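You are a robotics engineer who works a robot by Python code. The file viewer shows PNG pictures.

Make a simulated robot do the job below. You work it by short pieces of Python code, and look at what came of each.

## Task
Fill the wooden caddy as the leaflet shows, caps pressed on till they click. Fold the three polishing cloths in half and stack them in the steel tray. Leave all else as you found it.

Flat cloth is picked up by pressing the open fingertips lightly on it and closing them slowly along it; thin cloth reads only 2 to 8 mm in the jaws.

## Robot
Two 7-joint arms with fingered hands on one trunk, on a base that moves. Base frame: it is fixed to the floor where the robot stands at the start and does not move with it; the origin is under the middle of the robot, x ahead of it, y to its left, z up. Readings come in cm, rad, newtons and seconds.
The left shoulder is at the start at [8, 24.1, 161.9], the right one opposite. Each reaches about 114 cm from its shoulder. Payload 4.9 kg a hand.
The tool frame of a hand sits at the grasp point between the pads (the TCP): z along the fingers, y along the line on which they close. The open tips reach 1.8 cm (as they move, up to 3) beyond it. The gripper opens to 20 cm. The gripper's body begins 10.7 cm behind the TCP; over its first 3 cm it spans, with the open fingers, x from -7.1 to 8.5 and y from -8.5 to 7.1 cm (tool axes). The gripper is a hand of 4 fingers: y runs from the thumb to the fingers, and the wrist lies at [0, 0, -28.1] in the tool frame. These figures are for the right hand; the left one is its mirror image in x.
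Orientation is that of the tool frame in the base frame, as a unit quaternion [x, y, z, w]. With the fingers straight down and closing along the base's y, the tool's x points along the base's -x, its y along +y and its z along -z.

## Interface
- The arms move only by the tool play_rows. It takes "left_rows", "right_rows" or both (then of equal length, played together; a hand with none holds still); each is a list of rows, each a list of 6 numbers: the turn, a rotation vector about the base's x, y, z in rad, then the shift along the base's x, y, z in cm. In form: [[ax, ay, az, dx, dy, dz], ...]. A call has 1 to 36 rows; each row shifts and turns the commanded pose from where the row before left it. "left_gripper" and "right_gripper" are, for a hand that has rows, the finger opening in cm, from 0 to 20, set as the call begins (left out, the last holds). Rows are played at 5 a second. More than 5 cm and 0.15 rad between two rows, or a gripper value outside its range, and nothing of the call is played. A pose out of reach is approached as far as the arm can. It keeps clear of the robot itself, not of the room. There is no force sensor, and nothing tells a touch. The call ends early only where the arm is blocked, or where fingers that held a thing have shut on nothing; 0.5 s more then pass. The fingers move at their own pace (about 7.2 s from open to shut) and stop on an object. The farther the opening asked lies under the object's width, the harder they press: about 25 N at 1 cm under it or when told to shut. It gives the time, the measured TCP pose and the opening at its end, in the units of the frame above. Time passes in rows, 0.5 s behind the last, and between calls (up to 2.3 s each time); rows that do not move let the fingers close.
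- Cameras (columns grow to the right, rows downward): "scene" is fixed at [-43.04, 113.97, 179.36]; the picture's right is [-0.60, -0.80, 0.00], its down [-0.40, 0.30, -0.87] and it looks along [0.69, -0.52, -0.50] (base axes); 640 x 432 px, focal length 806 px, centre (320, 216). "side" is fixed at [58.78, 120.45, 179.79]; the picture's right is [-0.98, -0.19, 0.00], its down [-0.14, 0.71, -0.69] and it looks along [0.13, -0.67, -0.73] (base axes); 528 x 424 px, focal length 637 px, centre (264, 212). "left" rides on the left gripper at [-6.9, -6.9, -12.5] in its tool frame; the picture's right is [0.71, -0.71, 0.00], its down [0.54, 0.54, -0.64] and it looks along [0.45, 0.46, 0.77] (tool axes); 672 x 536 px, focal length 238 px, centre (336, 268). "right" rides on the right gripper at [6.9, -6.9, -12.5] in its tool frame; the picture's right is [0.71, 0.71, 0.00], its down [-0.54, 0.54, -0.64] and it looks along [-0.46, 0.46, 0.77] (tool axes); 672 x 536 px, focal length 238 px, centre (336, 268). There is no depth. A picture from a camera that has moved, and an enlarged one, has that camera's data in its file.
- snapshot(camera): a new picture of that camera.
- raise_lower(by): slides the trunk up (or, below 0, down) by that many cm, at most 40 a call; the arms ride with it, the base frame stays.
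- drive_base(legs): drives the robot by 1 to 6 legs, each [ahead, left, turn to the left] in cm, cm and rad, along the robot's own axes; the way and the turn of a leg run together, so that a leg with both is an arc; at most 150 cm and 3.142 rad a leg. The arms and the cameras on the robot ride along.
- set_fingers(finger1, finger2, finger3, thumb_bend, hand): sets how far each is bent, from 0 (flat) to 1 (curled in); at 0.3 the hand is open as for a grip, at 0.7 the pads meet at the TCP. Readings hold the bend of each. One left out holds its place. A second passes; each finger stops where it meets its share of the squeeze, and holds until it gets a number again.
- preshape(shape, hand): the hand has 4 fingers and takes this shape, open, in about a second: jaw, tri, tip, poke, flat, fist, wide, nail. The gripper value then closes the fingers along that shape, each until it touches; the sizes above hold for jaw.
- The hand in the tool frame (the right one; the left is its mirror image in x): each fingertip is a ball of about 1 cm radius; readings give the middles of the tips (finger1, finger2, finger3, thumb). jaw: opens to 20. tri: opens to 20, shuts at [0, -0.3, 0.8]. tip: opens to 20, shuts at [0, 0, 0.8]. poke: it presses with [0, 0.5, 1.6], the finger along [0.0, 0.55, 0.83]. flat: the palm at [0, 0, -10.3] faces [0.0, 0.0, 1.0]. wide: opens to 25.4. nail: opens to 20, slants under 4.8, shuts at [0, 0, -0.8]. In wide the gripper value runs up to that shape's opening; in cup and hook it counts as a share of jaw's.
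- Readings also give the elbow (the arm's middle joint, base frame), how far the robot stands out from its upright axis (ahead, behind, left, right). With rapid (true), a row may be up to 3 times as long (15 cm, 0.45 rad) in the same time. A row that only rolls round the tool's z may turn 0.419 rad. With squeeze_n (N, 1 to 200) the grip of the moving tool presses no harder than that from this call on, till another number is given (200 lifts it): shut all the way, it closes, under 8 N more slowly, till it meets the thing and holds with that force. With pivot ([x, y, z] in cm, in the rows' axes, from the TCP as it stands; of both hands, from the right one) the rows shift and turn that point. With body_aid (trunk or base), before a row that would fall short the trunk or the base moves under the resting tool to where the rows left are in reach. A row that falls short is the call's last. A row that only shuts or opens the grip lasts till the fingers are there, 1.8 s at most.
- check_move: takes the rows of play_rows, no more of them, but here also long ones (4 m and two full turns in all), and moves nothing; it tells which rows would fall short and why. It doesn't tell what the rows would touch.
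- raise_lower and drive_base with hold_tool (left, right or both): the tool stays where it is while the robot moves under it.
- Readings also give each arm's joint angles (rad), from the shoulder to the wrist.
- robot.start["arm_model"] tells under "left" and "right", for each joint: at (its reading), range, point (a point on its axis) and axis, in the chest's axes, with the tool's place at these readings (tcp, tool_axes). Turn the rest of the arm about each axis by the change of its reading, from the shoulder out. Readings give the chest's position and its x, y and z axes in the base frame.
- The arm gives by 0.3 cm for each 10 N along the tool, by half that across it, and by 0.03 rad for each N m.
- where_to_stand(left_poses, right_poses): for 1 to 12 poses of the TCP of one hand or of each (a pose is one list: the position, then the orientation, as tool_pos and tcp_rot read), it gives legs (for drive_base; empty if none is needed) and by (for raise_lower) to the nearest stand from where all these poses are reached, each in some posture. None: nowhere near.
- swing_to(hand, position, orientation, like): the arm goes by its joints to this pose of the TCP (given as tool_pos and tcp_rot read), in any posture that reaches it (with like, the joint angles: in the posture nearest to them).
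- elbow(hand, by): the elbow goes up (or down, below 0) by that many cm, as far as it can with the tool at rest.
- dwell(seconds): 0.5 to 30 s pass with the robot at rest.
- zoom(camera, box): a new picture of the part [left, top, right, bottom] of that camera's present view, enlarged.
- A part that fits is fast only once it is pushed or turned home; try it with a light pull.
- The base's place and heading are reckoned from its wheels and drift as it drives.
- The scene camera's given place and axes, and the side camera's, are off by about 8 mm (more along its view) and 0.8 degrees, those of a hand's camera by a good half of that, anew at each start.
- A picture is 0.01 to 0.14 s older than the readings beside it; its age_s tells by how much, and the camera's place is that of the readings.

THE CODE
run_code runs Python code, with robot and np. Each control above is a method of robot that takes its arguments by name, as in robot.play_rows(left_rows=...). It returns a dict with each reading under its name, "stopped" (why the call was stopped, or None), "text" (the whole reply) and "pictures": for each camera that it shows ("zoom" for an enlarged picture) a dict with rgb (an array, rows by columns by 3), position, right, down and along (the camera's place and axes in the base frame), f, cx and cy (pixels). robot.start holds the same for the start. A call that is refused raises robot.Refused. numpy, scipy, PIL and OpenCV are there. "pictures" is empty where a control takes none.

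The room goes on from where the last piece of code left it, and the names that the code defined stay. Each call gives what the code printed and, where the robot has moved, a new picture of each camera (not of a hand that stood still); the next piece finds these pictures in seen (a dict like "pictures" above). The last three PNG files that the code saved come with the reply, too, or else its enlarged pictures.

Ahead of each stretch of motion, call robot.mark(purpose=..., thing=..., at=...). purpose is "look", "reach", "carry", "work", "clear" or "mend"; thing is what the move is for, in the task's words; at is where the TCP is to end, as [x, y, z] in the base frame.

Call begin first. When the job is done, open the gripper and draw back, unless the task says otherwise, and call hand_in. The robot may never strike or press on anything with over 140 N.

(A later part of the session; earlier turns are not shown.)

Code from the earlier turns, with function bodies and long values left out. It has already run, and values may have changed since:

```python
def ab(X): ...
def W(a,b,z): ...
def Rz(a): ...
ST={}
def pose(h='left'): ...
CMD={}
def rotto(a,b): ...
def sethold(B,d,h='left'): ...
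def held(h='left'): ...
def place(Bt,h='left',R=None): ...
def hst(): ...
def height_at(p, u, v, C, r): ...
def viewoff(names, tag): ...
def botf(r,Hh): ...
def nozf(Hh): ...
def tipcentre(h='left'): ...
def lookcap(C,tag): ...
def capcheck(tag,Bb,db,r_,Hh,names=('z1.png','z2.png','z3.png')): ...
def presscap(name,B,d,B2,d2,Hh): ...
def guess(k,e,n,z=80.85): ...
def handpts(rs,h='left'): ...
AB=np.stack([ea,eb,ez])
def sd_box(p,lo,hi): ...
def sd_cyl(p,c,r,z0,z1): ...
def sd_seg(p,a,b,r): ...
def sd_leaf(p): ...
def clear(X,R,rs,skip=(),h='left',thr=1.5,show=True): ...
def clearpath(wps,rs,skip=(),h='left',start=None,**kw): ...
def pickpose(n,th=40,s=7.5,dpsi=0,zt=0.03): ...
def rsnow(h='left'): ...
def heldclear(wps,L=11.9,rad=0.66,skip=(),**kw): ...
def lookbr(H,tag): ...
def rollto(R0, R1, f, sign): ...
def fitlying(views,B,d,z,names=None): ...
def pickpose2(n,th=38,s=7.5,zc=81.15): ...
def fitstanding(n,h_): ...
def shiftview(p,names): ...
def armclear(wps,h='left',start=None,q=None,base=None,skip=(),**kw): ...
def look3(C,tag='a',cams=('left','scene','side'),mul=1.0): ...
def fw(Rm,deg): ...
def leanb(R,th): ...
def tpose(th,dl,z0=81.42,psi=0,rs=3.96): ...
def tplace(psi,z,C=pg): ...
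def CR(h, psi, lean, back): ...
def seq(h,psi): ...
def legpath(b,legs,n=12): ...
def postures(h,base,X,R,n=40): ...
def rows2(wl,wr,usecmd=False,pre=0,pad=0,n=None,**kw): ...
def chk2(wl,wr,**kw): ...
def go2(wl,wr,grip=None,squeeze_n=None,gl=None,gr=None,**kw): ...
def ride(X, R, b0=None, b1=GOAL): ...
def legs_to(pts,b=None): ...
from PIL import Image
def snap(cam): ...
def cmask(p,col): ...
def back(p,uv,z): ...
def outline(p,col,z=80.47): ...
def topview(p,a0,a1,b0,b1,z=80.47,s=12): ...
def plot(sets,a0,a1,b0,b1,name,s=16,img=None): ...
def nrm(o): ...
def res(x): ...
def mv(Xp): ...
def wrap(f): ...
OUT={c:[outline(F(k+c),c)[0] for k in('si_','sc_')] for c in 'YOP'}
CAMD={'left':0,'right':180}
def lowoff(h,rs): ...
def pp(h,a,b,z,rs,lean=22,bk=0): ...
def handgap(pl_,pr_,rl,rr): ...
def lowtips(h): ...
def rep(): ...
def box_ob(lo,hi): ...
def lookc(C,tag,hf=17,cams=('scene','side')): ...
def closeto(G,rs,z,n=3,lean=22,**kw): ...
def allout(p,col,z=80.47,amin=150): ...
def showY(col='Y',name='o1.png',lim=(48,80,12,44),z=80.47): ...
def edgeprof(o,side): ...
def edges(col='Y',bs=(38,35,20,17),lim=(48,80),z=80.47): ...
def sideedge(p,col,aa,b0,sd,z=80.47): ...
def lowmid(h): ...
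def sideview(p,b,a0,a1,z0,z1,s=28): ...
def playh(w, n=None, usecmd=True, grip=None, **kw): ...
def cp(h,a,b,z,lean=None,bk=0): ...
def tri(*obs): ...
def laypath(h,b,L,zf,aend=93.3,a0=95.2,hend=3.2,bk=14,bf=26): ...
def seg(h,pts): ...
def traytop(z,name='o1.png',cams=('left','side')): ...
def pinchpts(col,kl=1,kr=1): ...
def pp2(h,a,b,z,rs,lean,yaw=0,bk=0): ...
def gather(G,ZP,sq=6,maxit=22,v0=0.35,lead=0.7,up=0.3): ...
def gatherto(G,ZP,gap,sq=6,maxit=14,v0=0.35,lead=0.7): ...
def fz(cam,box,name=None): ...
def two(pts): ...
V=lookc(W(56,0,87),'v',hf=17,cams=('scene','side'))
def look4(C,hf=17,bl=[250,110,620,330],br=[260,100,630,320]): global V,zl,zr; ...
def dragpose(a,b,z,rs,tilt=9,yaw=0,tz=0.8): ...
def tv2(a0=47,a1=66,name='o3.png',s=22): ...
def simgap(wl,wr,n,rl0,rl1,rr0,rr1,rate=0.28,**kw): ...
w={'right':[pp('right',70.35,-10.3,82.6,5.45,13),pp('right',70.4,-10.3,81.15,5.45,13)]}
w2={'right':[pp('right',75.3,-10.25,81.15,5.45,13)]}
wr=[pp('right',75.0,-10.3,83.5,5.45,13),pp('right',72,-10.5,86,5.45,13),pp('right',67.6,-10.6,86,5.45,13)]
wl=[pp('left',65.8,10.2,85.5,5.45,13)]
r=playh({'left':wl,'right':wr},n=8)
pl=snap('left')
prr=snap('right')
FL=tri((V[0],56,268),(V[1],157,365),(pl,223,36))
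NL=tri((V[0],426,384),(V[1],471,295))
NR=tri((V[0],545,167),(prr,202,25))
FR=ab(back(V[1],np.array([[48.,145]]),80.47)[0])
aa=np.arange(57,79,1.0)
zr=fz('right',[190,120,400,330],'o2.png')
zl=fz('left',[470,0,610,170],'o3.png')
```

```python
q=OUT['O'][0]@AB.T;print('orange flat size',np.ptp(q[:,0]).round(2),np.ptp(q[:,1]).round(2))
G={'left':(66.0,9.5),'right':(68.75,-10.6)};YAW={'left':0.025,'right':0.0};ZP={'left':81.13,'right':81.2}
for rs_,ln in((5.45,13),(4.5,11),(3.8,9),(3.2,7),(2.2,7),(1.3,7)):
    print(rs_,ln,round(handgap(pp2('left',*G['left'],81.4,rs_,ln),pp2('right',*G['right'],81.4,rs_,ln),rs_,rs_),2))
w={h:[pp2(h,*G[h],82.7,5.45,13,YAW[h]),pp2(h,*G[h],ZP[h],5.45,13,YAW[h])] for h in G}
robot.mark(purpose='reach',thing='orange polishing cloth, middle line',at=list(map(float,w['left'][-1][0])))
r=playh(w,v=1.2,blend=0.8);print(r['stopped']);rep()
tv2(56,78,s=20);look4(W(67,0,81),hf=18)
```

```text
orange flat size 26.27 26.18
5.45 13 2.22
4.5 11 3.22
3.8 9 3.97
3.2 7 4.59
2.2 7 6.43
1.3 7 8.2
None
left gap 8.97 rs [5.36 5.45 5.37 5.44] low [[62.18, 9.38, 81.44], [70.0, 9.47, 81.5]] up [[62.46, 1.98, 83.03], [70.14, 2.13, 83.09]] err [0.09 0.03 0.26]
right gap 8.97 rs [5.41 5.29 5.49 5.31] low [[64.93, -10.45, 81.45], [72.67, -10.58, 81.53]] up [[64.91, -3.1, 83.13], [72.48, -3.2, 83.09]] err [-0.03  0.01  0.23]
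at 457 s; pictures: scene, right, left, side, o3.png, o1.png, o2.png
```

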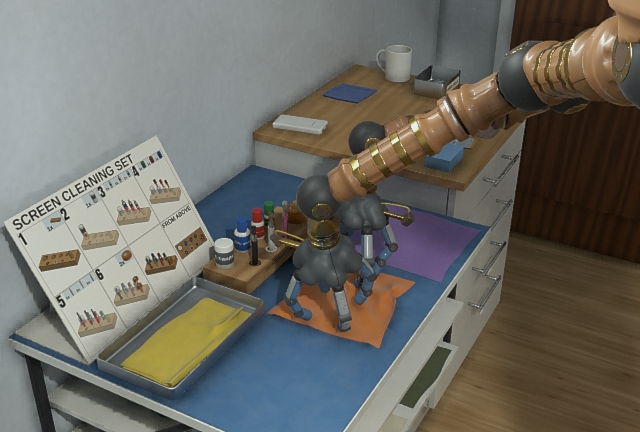

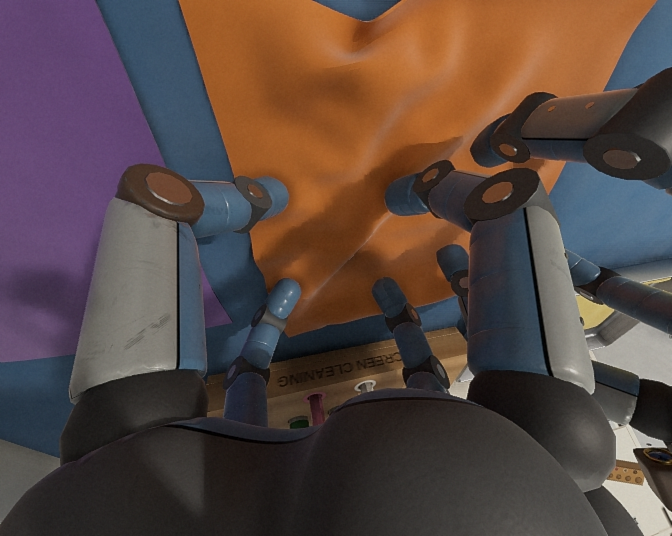

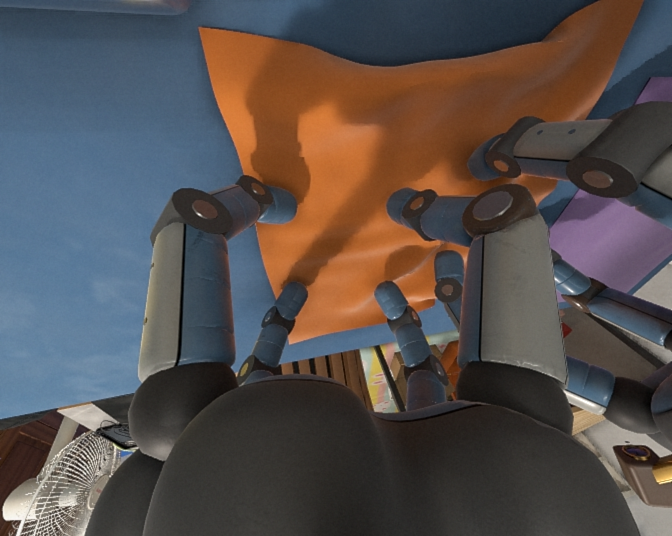

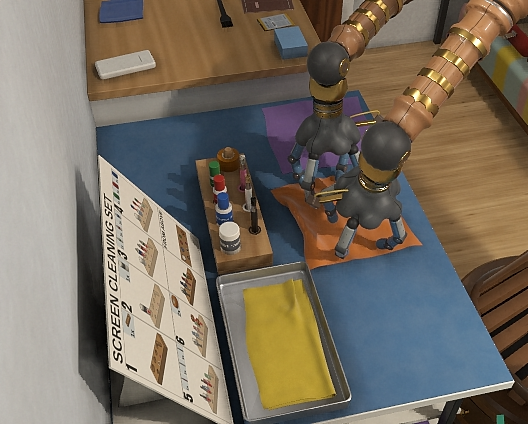

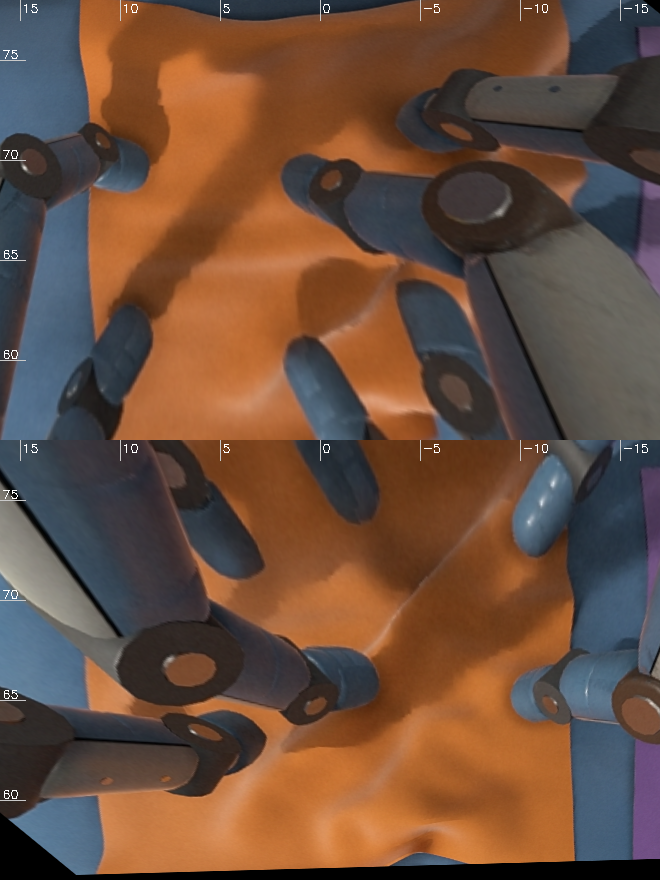

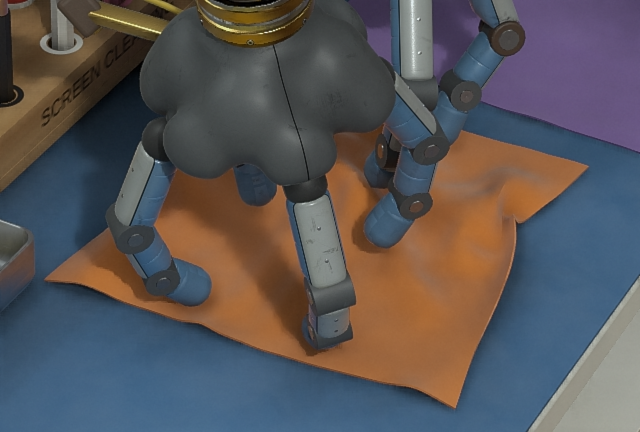

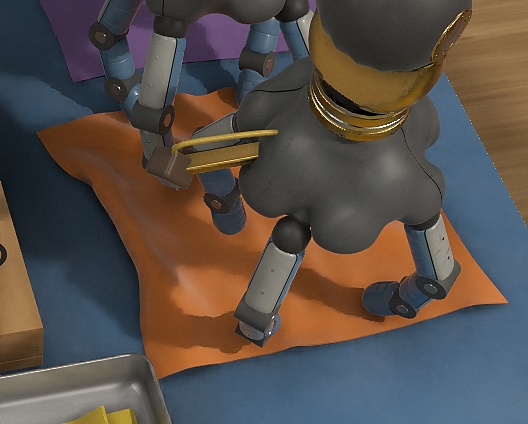

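```python
def leanof(rr,l0,l1): return float(np.interp(rr/0.7071,[3.2,5.45],[l1,l0]))
def gather2(G,ZP,gap,l0,l1,yaw,sq=6,maxit=14,v0=0.35,lead=0.7):
    prev={h:None for h in G};rmin=(gap/2+1)*0.7071
    for it in range(maxit):
        if all(ST[h+'_finger_gap']<gap+0.35 for h in G): break
        w={}
        for h in G:
            m=lowmid(h);u=np.array([m[0],m[1],0]);rr=np.linalg.norm(u);u/=rr
            v=v0 if prev[h] is None else float(np.clip(prev[h]-rr,0,0.9));prev[h]=rr
            d=min(lead*v,max(rr-rmin,0));R=Rz(yaw[h])@CR(h,CAMD[h],leanof(rr-d,l0[h],l1[h]),0)
            w[h]=(W(*G[h],ZP[h])-R@(m-u*d),R)
        playh({h:[w[h]] for h in G},n=1,grip=gap,squeeze_n=sq)
        print(ST['time'],*[(ST[h+'_finger_gap'],lowtips(h)[0].round(2).tolist(),'up z %.2f e %.2f'%(lowtips(h)[1][:,2].mean(),(pose(h)[0]-CMD[h][0])[2])) for h in G])
L0={'left':13,'right':13};L1={'left':7,'right':7}
robot.mark(purpose='work',thing='orange polishing cloth: gather a ridge along its middle line',at=list(map(float,pp('left',*G['left'],81.3,1.4,7)[0])))
gather2(G,ZP,4.0,L0,L1,YAW)
def lookp():
    global V,zl,zr
    V=lookc(W((G['left'][0]+G['right'][0])/2,(G['left'][1]+G['right'][1])/2,82),'v',hf=16,cams=('scene','side'))
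    zl=fz('left',[225,150,445,325]);zr=fz('right',[225,150,445,325])
    Image.fromarray(np.asarray(V[0]['rgb'],np.uint8)).save('o1.png');Image.fromarray(np.asarray(V[1]['rgb'],np.uint8)).save('o2.png')
    Image.fromarray(np.concatenate([np.asarray(zl['rgb'],np.uint8),np.asarray(zr['rgb'],np.uint8)],1)).save('o3.png')
lookp()
```

```text
458.0 (6.19, [[63.17, 8.98, 81.48], [69.4, 9.19, 81.42]], 'up z 82.55 e 0.20') (6.19, [[65.87, -10.03, 81.51], [71.81, -10.18, 81.54]], 'up z 82.55 e 0.12')
458.8 (4.03, [[64.36, 8.95, 81.45], [67.83, 9.1, 81.53]], 'up z 81.92 e 0.07') (3.99, [[66.86, -10.05, 81.49], [70.45, -10.09, 81.62]], 'up z 82.03 e 0.04')
at 459 s; pictures: scene, right, left, side, o1.png, o2.png, o3.png
```

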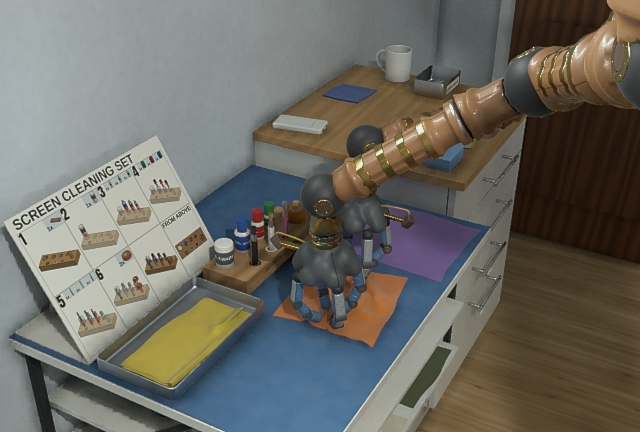

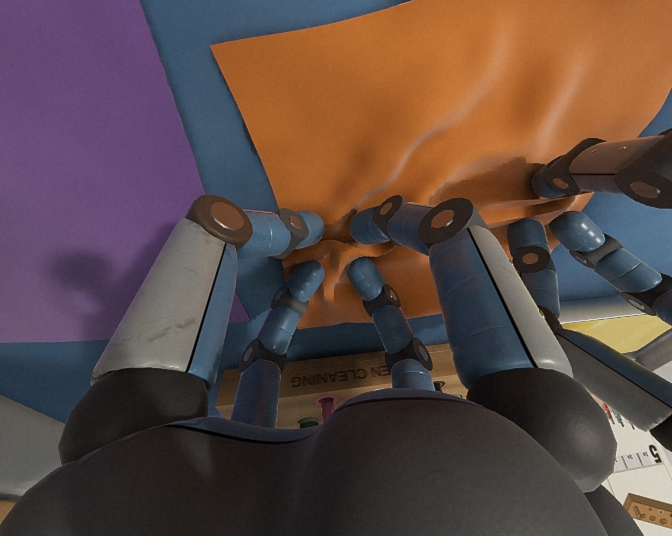

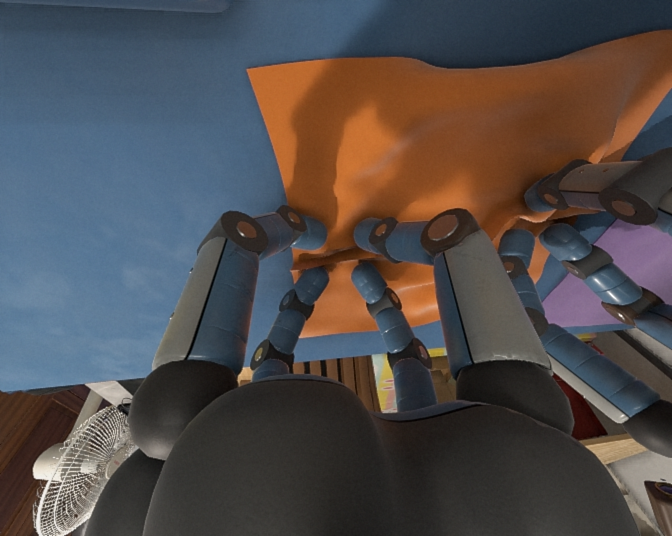

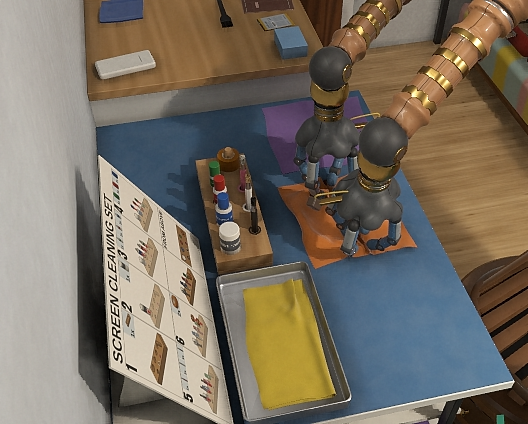

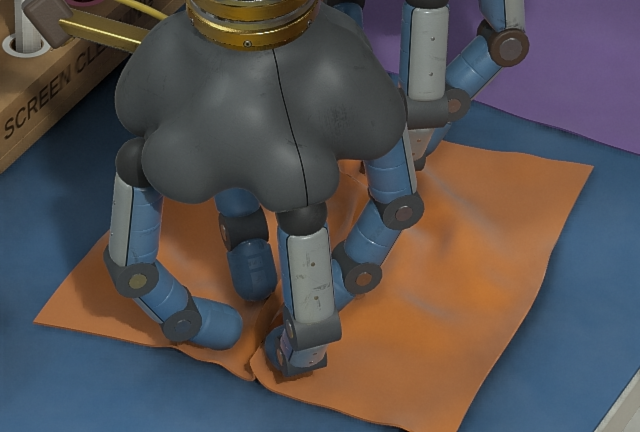

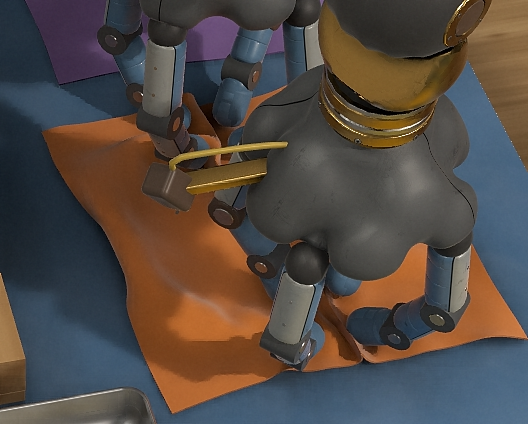

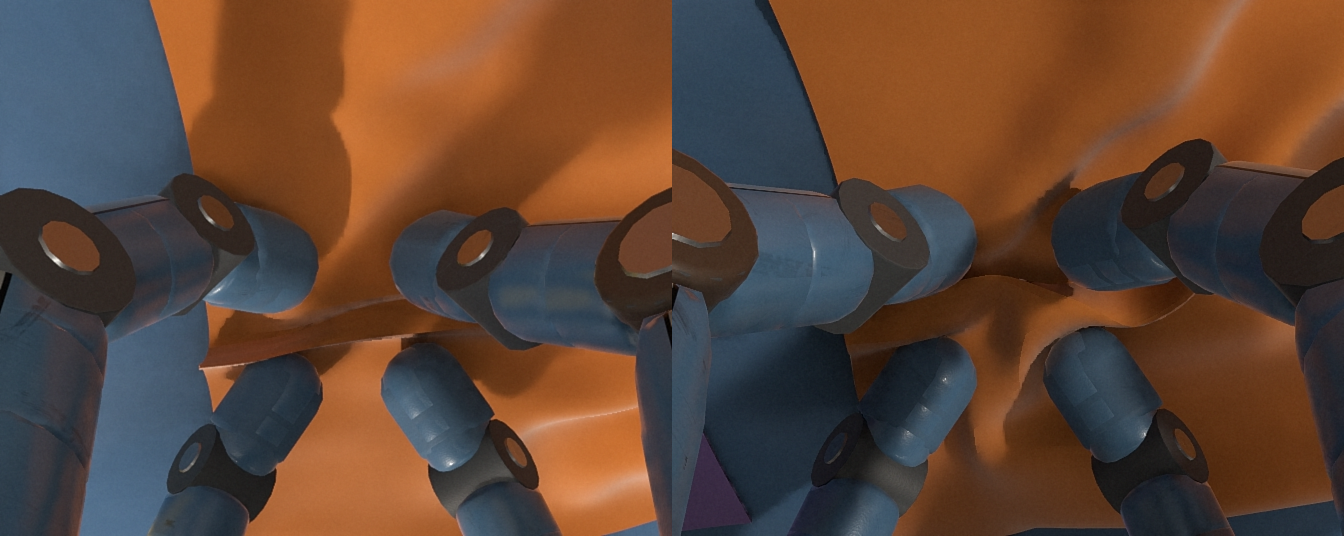

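```python
pl=snap('left');prr=snap('right');ps=snap('side');pc=snap('scene')
print('FL',ab(back(pl,np.array([[247.,69]]),80.47)[0]),ab(back(V[1],np.array([[172.,413]]),80.47)[0]))
print('NL',ab(back(pl,np.array([[300.,335]]),80.47)[0]),ab(back(V[1],np.array([[529.,337]]),80.47)[0]))
print('NR',ab(back(prr,np.array([[210.,45]]),80.47)[0]),ab(back(V[0],np.array([[594.,167]]),80.47)[0]))
print('FR',ab(back(V[1],np.array([[42.,131]]),80.47)[0]))
q1=fz('side',[335,225,405,281],'o1.png');q2=fz('side',[290,165,360,221],'o2.png');q3=fz('scene',[295,290,375,344],'o3.png');rep()
```

```text
FL [76.72 11.94 80.47] [76.67 11.87 80.47]
NL [55.45 11.1  80.47] [54.81 11.08 80.47]
NR [ 58.16 -13.49  80.47] [ 58.17 -13.44  80.47]
FR [ 78.69 -12.1   80.47]
left gap 4.03 rs [2.54 2.44 2.26 2.49] low [[64.36, 8.95, 81.45], [67.83, 9.1, 81.53]] up [[64.56, 5.61, 81.98], [67.88, 5.53, 81.86]] err [0.07 0.04 0.07]
right gap 3.99 rs [2.41 2.18 2.54 2.49] low [[66.86, -10.05, 81.49], [70.45, -10.09, 81.62]] up [[66.94, -6.63, 82.09], [70.21, -6.83, 81.97]] err [-0.01  0.01  0.04]
at 459 s; pictures: o1.png, o2.png, o3.png
```

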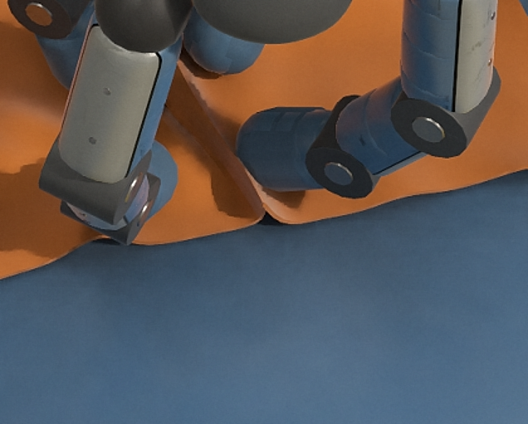

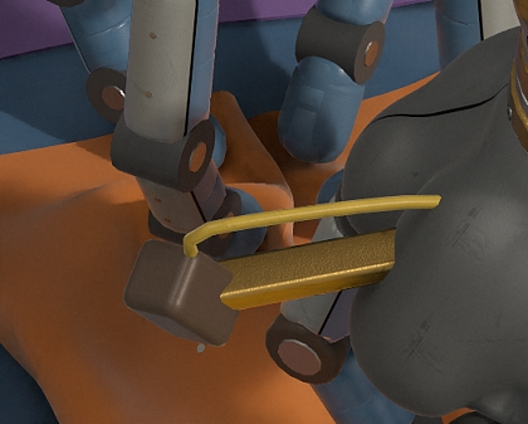

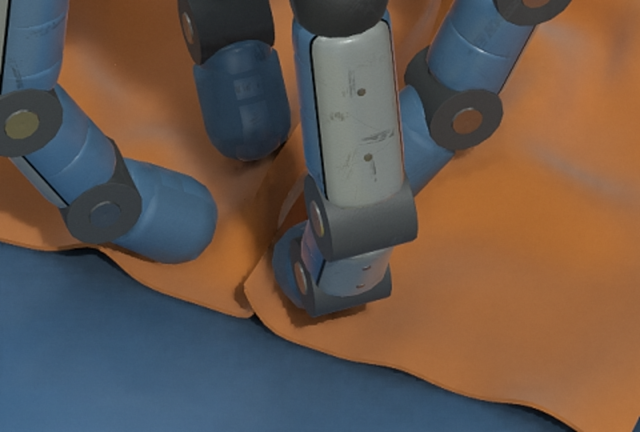

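```python
print('L apex');tri((q1,262,205),(q3,245,287),(zl,200,368))
print('L far base');tri((q1,255,222),(q3,248,318))
print('L near base');tri((q1,292,224),(q3,285,338))
print('L small hump');tri((q1,105,238),(q3,95,247))
print('R crest at edge');tri((q2,226,91),(zr,846-672,340))
for h in G: print(h,np.round(ST[h+'_fingertips'],2).tolist())
```

```text
L apex
[65.15 11.03 81.57] res [0.01, 0.06, 0.05]
L far base
[65.13 10.74 80.48] res [0.02, 0.02]
L near base
[64.09 10.81 80.26] res [0.02, 0.02]
L small hump
[69.4  10.83 81.1 ] res [0.01, 0.01]
R crest at edge
[ 69.01 -12.04  81.76] res [0.01, 0.01]
left [[-2.54, 0.02, 0.52], [-0.05, 2.44, 0.6], [2.26, -0.04, 0.49], [0.02, -2.49, 0.64]]
right [[2.41, 0.0, 0.4], [-0.04, 2.18, 0.51], [-2.54, 0.04, 0.45], [0.0, -2.49, 0.57]]
at 459 s; pictures: none, as the robot has not moved
```

```python
zr=fz('right',[255,205,385,309],'o1.png');zl2=fz('left',[490,150,620,254],'o2.png');q4=fz('scene',[335,245,410,296],'o3.png')
```

```text
at 459 s; pictures: o1.png, o2.png, o3.png
```

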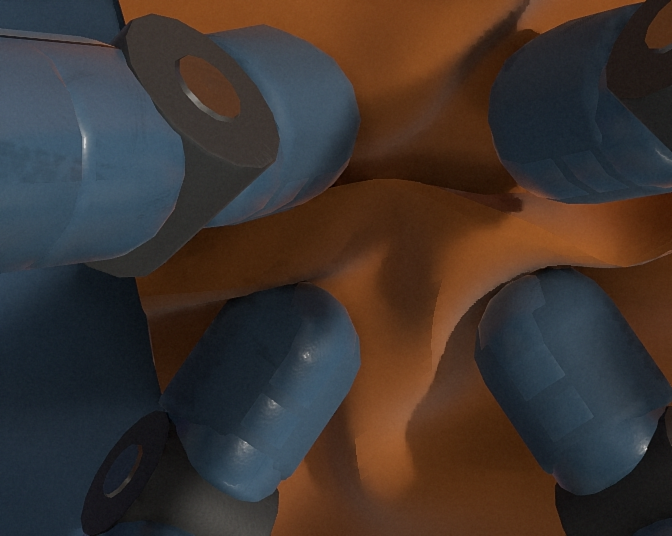

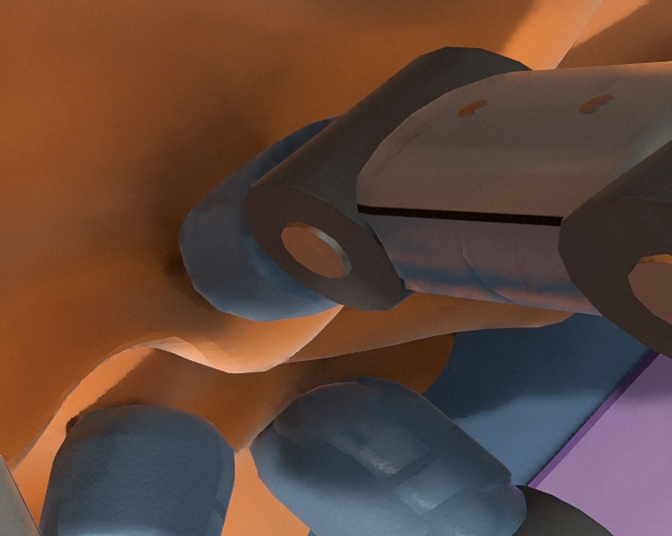

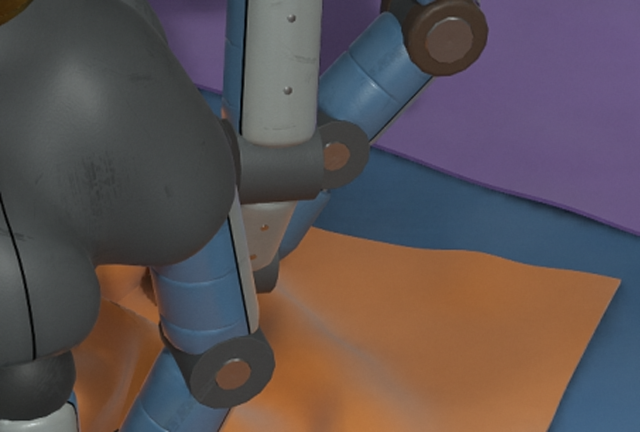

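```python
tri((q2,226,91),(zl2,575,315));tri((q2,219,93),(zl2,575,315));tri((q2,226,91),(zr,148,315));tri((zr,390,180),(zl2,245,372));tri((zr,390,180),(zl2,245,372),(q2,292,200))
tri((zr,600,268),(zl2,160,338))
print(ab(back(zl2,np.array([[455.,335],[420,395]]),80.47)[0]),ab(back(zr,np.array([[160.,400]]),80.47)[0]))
```

```text
[ 69.   -12.21  81.59] res [0.06, 0.06]
[ 69.2  -11.93  81.8 ] res [0.04, 0.04]
[ 69.14 -11.87  82.04] res [0.12, 0.12]
[68.01 -8.48 80.87] res [0.19, 0.19]
[68.02 -8.4  80.76] res [0.27, 0.16, 0.2]
[69.14 -5.68 81.76] res [0.17, 0.17]
[ 68.18 -12.07  80.47] [ 72.27 -12.28  80.47]
at 459 s; pictures: none, as the robot has not moved
```

```python
G={'left':(66.0,8.95),'right':(68.4,-10.3)};RSS={'left':5.7,'right':4.85};LNS={'left':12.5,'right':11.5}
w={h:[pp2(h,*G[h],82.3,3.0,7.5,YAW[h]),pp2(h,*G[h],83.0,RSS[h],LNS[h],YAW[h])] for h in G}
print(handgap(w['left'][-1],w['right'][-1],5.7,4.85))
robot.mark(purpose='work',thing='orange polishing cloth: gather a taller ridge along its middle line',at=list(map(float,w['left'][-1][0])))
r=playh({h:[w[h][0]] for h in G},n=1)
r=playh({h:[w[h][1]] for h in G},n=8,grip={h:2*RSS[h]-2 for h in G});print(r['stopped']);rep()
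lookp()
```

```text
1.2582010024790022
None
left gap 9.35 rs [5.6  5.55 5.68 5.72] low [[62.11, 8.7, 83.06], [70.02, 8.99, 83.18]] up [[62.23, 1.0, 84.84], [70.24, 1.1, 84.82]] err [ 0.06 -0.01  0.08]
right gap 7.71 rs [4.84 4.79 4.77 4.84] low [[64.93, -10.2, 83.0], [71.74, -10.17, 83.14]] up [[64.98, -3.45, 84.36], [71.75, -3.56, 84.46]] err [-0.05  0.08  0.02]
at 462 s; pictures: scene, right, left, side, o1.png, o2.png, o3.png
```

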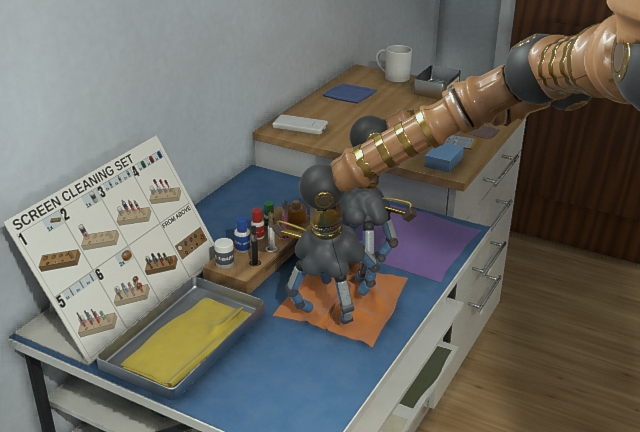

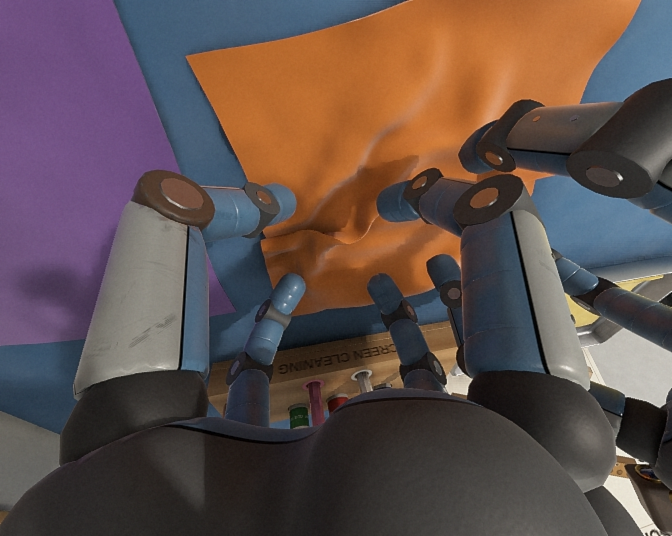

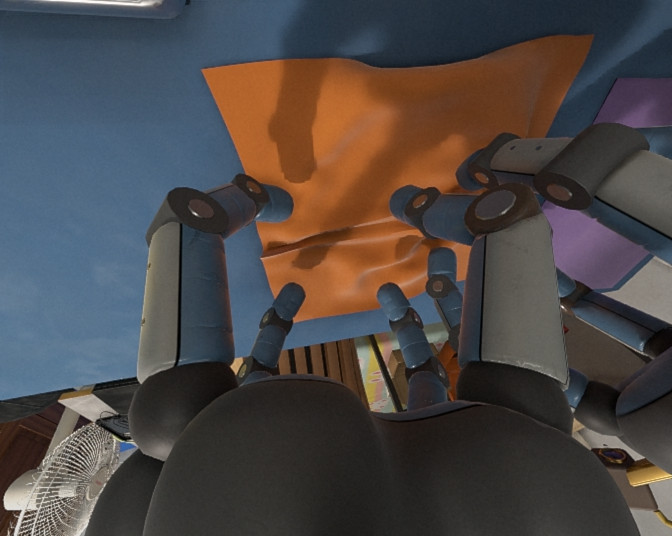

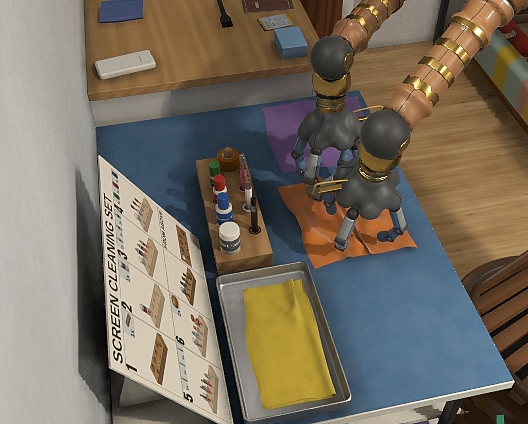

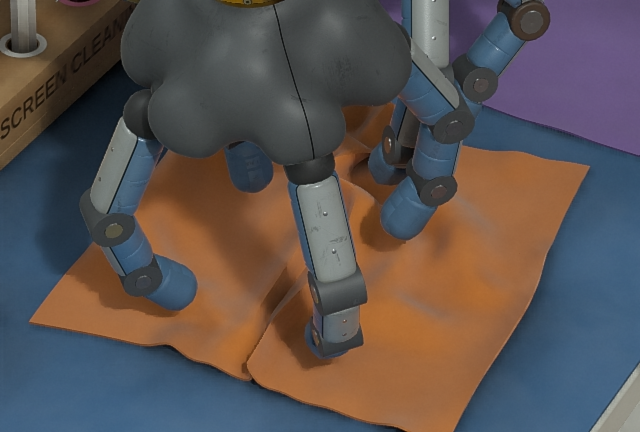

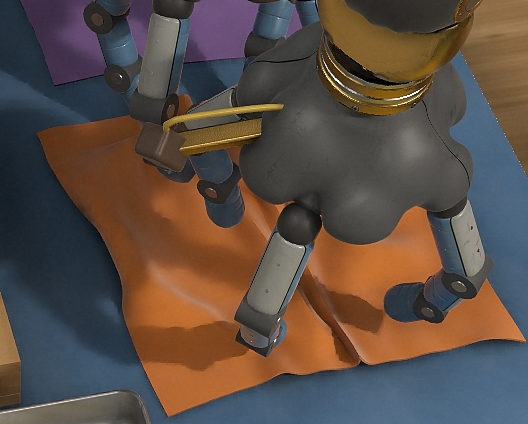

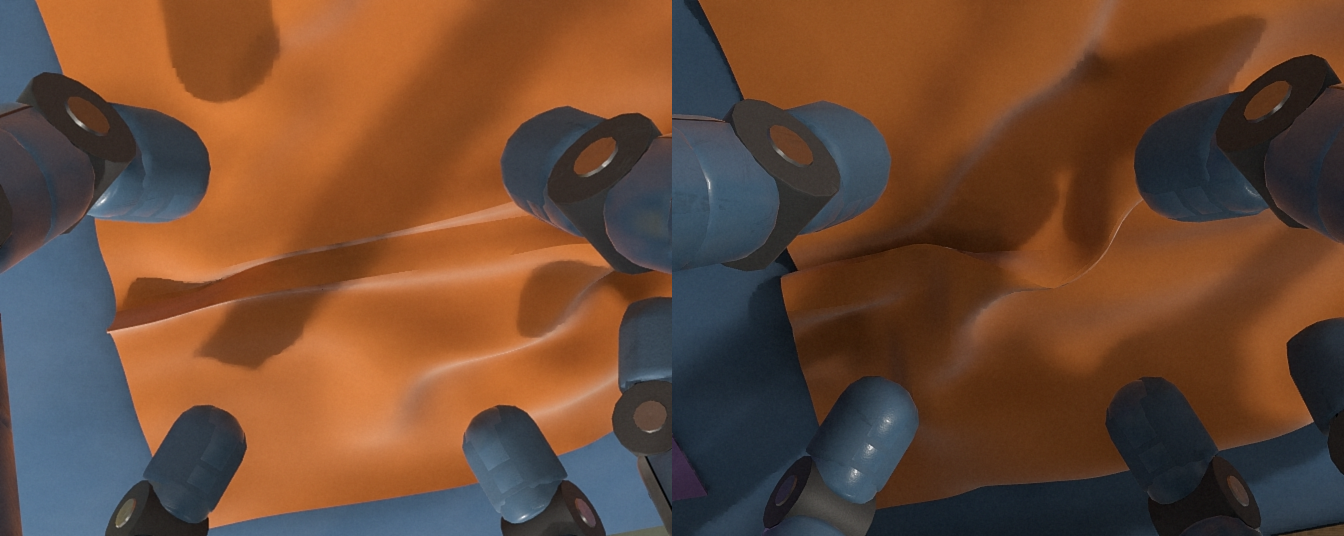

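```python
pl=snap('left');prr=snap('right')
def corners(o):
    q=o@AB.T;c=q[:,:2].mean(0);return np.array([q[np.argmax((q[:,:2]-c)@np.array(d)),:2] for d in((1,1),(1,-1),(-1,-1),(-1,1))])
for col in 'OP':
    for o in OUT[col]:
        c=corners(o);print(col,np.linalg.norm(c-np.roll(c,1,0),axis=1).round(2))
print('FL');tri((V[0],29,322),(V[1],168,417),(pl,202,69))
print('NL',ab(back(V[1],np.array([[526.,341]]),80.47)[0]))
print('NR');tri((V[0],590,166),(prr,186,56))
print('FR');tri((V[1],36,132),(pl,594,35))
zr=fz('right',[230,180,342,269],'o1.png')
Image.fromarray(np.concatenate([plot([],53,81,-16,14,None,s=22,img=topview(p_,53,81,-16,14,z=80.47,s=22)) for p_ in(pl,prr)],1)).save('o2.png')
zl=fz('left',[215,170,327,259],'o3.png')
```

```text
O [25.18 25.   25.12 24.9 ]
O [25.15 25.01 25.11 24.95]
P [25.14 24.84 25.12 24.82]
P [25.17 24.85 25.03 24.87]
FL
[76.68 11.92 80.44] res [0.04, 0.0, 0.04]
NL [54.92 11.17 80.47]
NR
[ 58.17 -13.47  80.51] res [0.01, 0.01]
FR
[ 78.76 -12.18  80.34] res [0.06, 0.06]
at 462 s; pictures: o1.png, o2.png, o3.png
```

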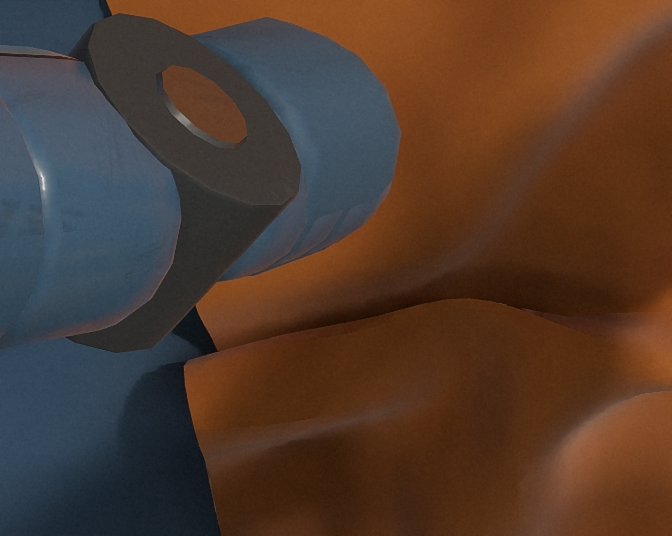

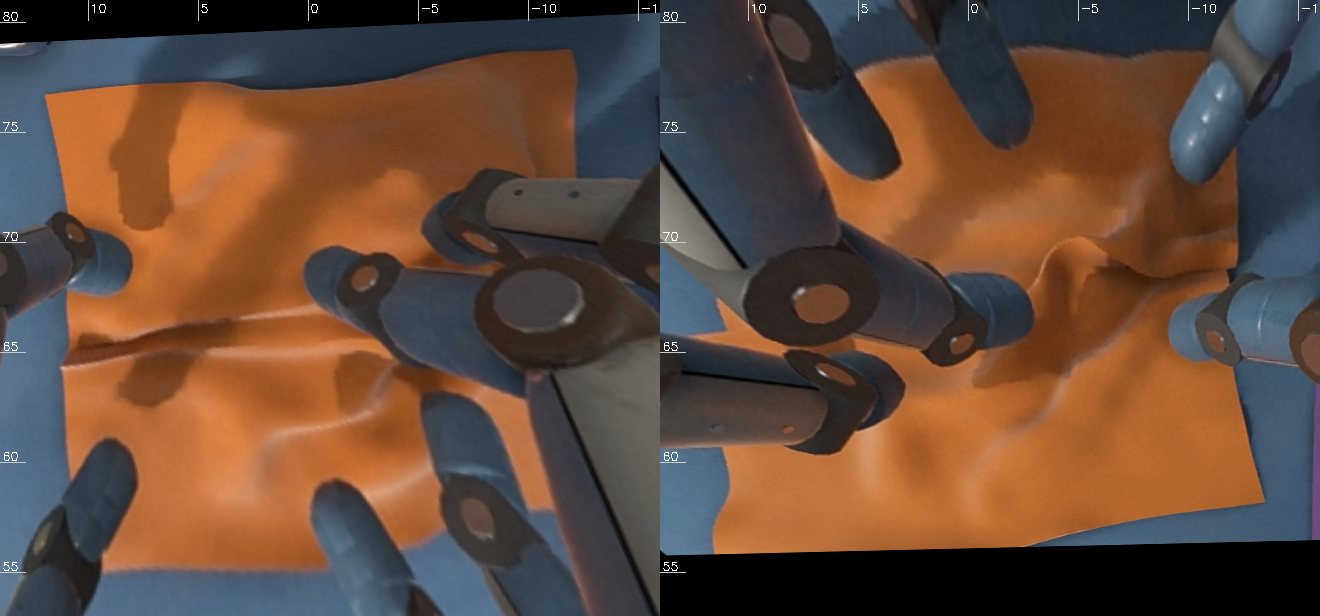

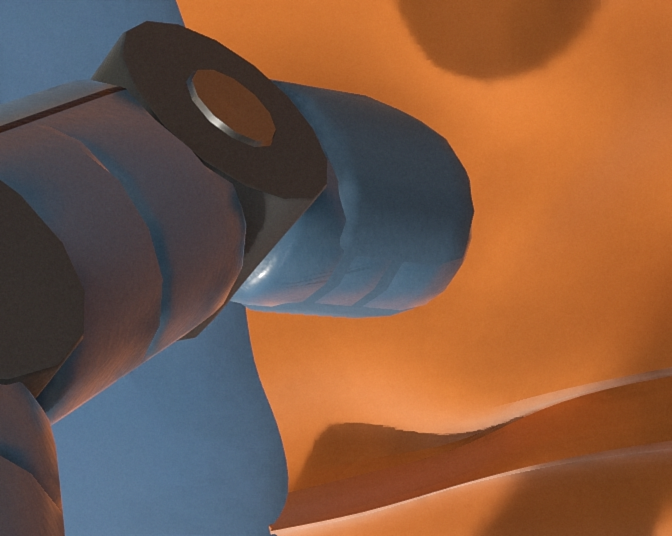

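```python
def tippose(h,i,a,b,z,lean,bk,yaw=0,tip=None):
    R=Rz(yaw)@CR(h,CAMD[h],lean,bk);t=np.array(ST[h+'_fingertips'][i]) if tip is None else tip;return (W(a,b,z)-R@t,R)
X,R=pose('right');T=np.array([ab(X+R@np.array(t)) for t in ST['right_fingertips']]);i0=int(np.argmin(T[:,0]+T[:,1]));print(T.round(1),i0)
wr=[tippose('right',i0,61.2,-11.0,83.2,12,13),tippose('right',i0,60.7,-11.1,81.15,12,14)];wr2=[tippose('right',i0,55.9,-10.9,81.15,12,14)]
wl=[pp2('left',65.6,9.0,84.2,2.6,7)]
for P in (wr[-1],wr2[-1]): print(np.array([ab(P[0]+P[1]@np.array(t)) for t in ST['right_fingertips']]).round(1).tolist(),handgap(wl[0],P,2.6,4.85));clear(*P,[4.85]*4,h='right',thr=2)
simgap(wl,wr,10,5.7,2.6,4.85,4.85);armclear(wr+wr2,h='right');chk2(wl,wr+wr2)
```

```text
[[ 65.   -3.4  84.4]
 [ 71.8  -3.6  84.5]
 [ 71.7 -10.2  83.1]
 [ 64.9 -10.2  83. ]] 3
[[60.4, -4.4, 82.5], [66.9, -4.4, 84.2], [67.3, -11.0, 82.9], [60.7, -11.1, 81.2]] 4.319392118398662
{'table': (-0.16, 0)}
[[55.6, -4.2, 82.5], [62.1, -4.2, 84.2], [62.5, -10.8, 82.9], [55.9, -10.9, 81.2]] 3.7253901725394716
{'table': (-0.16, 0)}
gaps [1.2, 1.0, 0.8, 1.2, 2.0, 2.9, 3.6, 4.0, 4.2, 4.3] {}
6 rows; min [ 1.04  0.78 -2.14  1.59  0.61 -1.26 -0.07] max [ 1.4   0.81 -1.79  1.9   0.93 -1.11  0.05] end [ 1.4   0.79 -2.14  1.9   0.61 -1.12  0.05] err 0.00 elbow [ 38.51 -29.34 118.98] forearm {}
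6 rows: every row is in reach
left fingertips at the last pose, as now bent (base frame): [[59.4, 37.9, 84.0], [52.1, 34.8, 84.0], [55.2, 27.5, 84.9], [62.6, 30.7, 84.9]]
right fingertips at the last pose, as now bent (base frame): [[52.7, 18.3, 82.5], [58.7, 20.9, 84.1], [61.7, 15.0, 82.8], [55.6, 12.3, 81.2]]
at 462 s; pictures: scene, side
```

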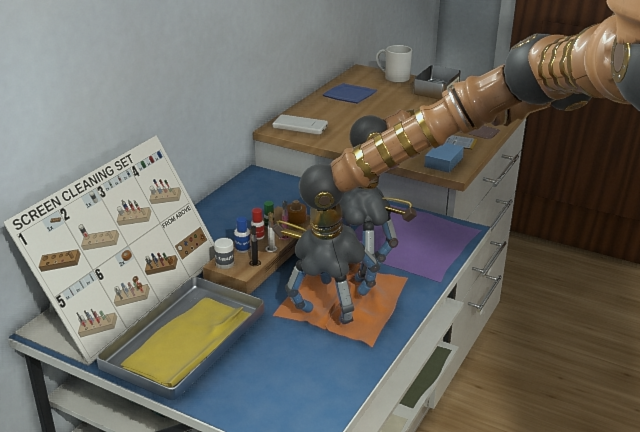

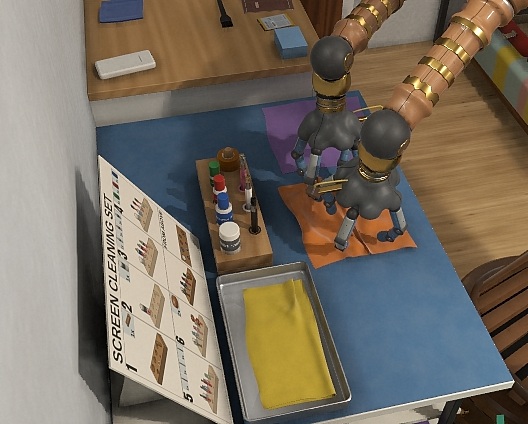

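```python
wl=[pp2('left',65.6,9.3,84.2,2.6,10)]
robot.mark(purpose='mend',thing='orange polishing cloth: draw the pleat out of its right side',at=list(map(float,wr2[-1][0])))
r=playh({'left':wl,'right':wr},n=9,pre=2,grip={'left':3.2,'right':7.7},blend=1.0);print(r['stopped']);rep()
r=playh({'right':wr2},v=0.8);print(r['stopped']);rep()
tv2(50,81,s=16);look4(W(66,0,81),hf=18)
```

```text
None
left gap 3.12 rs [2.58 2.59 2.57 2.65] low [[63.86, 9.24, 84.28], [67.53, 9.26, 84.32]] up [[63.88, 5.67, 84.88], [67.58, 5.61, 84.92]] err [ 0.11 -0.03  0.09]
right gap 7.75 rs [4.84 4.79 4.77 4.82] low [[60.65, -11.07, 81.38], [67.24, -11.02, 83.08]] up [[60.36, -4.33, 82.69], [66.91, -4.42, 84.38]] err [-0.03  0.02  0.16]
None
left gap 3.12 rs [2.58 2.59 2.57 2.65] low [[63.8, 9.3, 84.28], [67.47, 9.33, 84.32]] up [[63.83, 5.73, 84.88], [67.53, 5.67, 84.92]] err [0.05 0.03 0.09]
right gap 7.64 rs [4.84 4.79 4.77 4.82] low [[56.07, -10.87, 81.43], [62.66, -10.82, 83.17]] up [[55.76, -4.14, 82.74], [62.3, -4.22, 84.48]] err [0.18 0.02 0.23]
at 468 s; pictures: scene, right, left, side, o3.png, o1.png, o2.png
```

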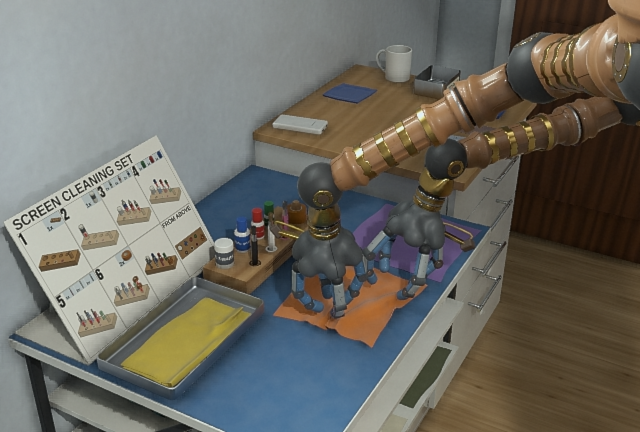

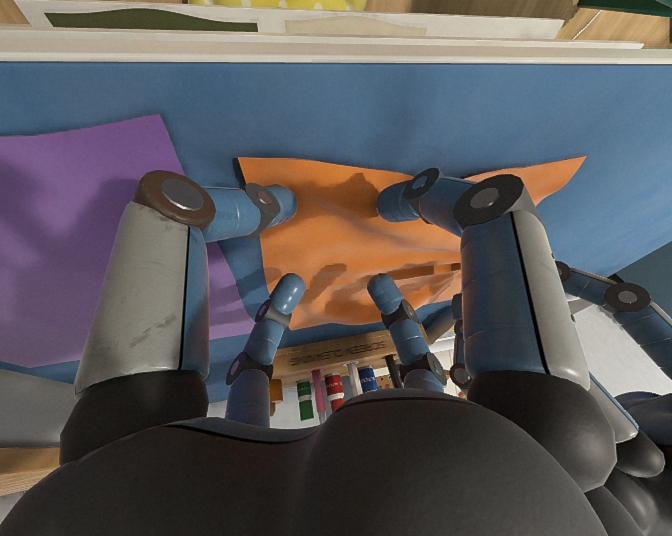

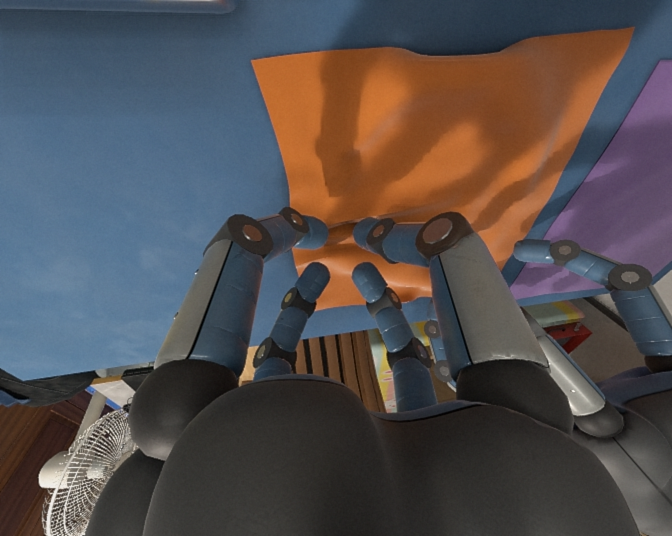

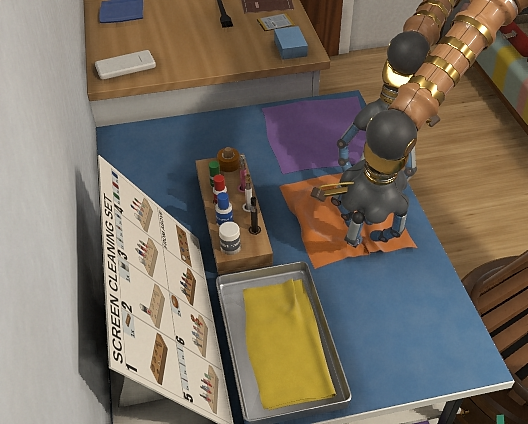

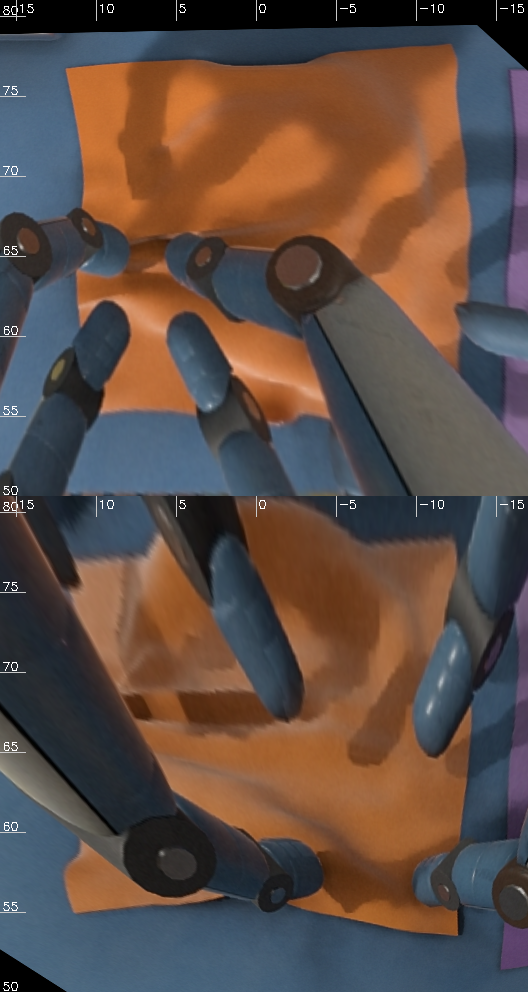

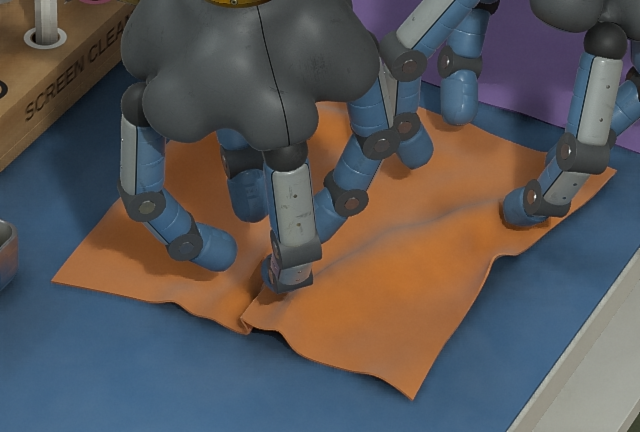

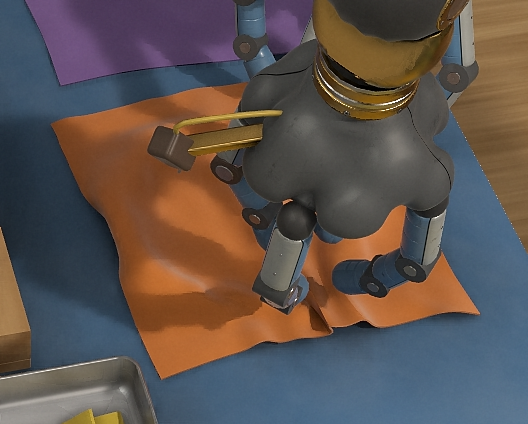

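```python
wr=[tippose('right',i0,56.2,-10.9,83.0,12,12),pp2('right',63.5,-11.1,84.2,4.07,10,0,0),pp2('right',65.1,-11.2,83.4,4.07,9,0,0)]
simgap([CMD['left']],wr,8,2.6,2.6,4.85,4.07)
robot.mark(purpose='reach',thing='orange polishing cloth, middle line',at=list(map(float,wr[-1][0])))
r=playh({'right':wr},n=8,grip=6.15,blend=1.5);print(r['stopped']);rep()
G={'left':(65.6,9.0),'right':(65.1,-11.2)}
pl=snap('left');prr=snap('right');tv2(50,81,s=16);look4(W(66,0,81),hf=18)
aa=np.arange(55,78,1.0);print(aa)
print('R right',sideedge(prr,'O',aa,-13,-1).round(2));print('R left',sideedge(pl,'O',aa,-13,-1).round(2));print('R side',sideedge(V[1],'O',aa,-13,-1).round(2))
e=edges('O',bs=(-10.6,-11,9.3),lim=(50,81))
```

```text
gaps [4.4, 4.8, 5.7, 6.0, 5.2, 4.7, 4.4, 4.4] {}
None
left gap 3.12 rs [2.58 2.59 2.57 2.65] low [[63.81, 9.29, 84.28], [67.48, 9.31, 84.32]] up [[63.83, 5.72, 84.88], [67.53, 5.65, 84.92]] err [0.05 0.02 0.09]
right gap 6.12 rs [4.12 4.05 4.01 3.94] low [[62.26, -11.02, 83.37], [67.93, -11.12, 83.48]] up [[62.16, -5.45, 84.25], [67.99, -5.53, 84.28]] err [-0.01  0.05 -0.04]
[55. 56. 57. 58. 59. 60. 61. 62. 63. 64. 65. 66. 67. 68. 69. 70. 71. 72. 73. 74. 75. 76. 77.]
R right [-12.58 -12.61 -12.64 -12.72 -12.8  -12.89 -13.01 -12.6  -12.57    nan    nan -13.16 -13.6  -13.49 -13.3  -13.22    nan    nan    nan -11.55 -11.92 -12.27
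 -12.68]
R left [   nan    nan    nan    nan -12.79 -12.84 -12.94 -13.27 -13.64 -11.75    nan    nan    nan -13.56 -13.3  -13.33 -13.3  -13.02 -12.88 -12.76 -12.68 -12.68
 -12.75]
R side [   nan    nan    nan    nan    nan    nan    nan    nan    nan -13.55 -13.51 -12.92    nan    nan -13.35 -13.37 -13.31 -13.09 -12.94 -12.84 -12.75 -12.76
 -12.78]
far  [77.99 78.   77.  ]  near [53.4  53.33 55.12]  len [24.59 24.67 21.88]  mid [65.7  65.66 66.06]
at 470 s; pictures: scene, right, side, o3.png, o1.png, o2.png
```

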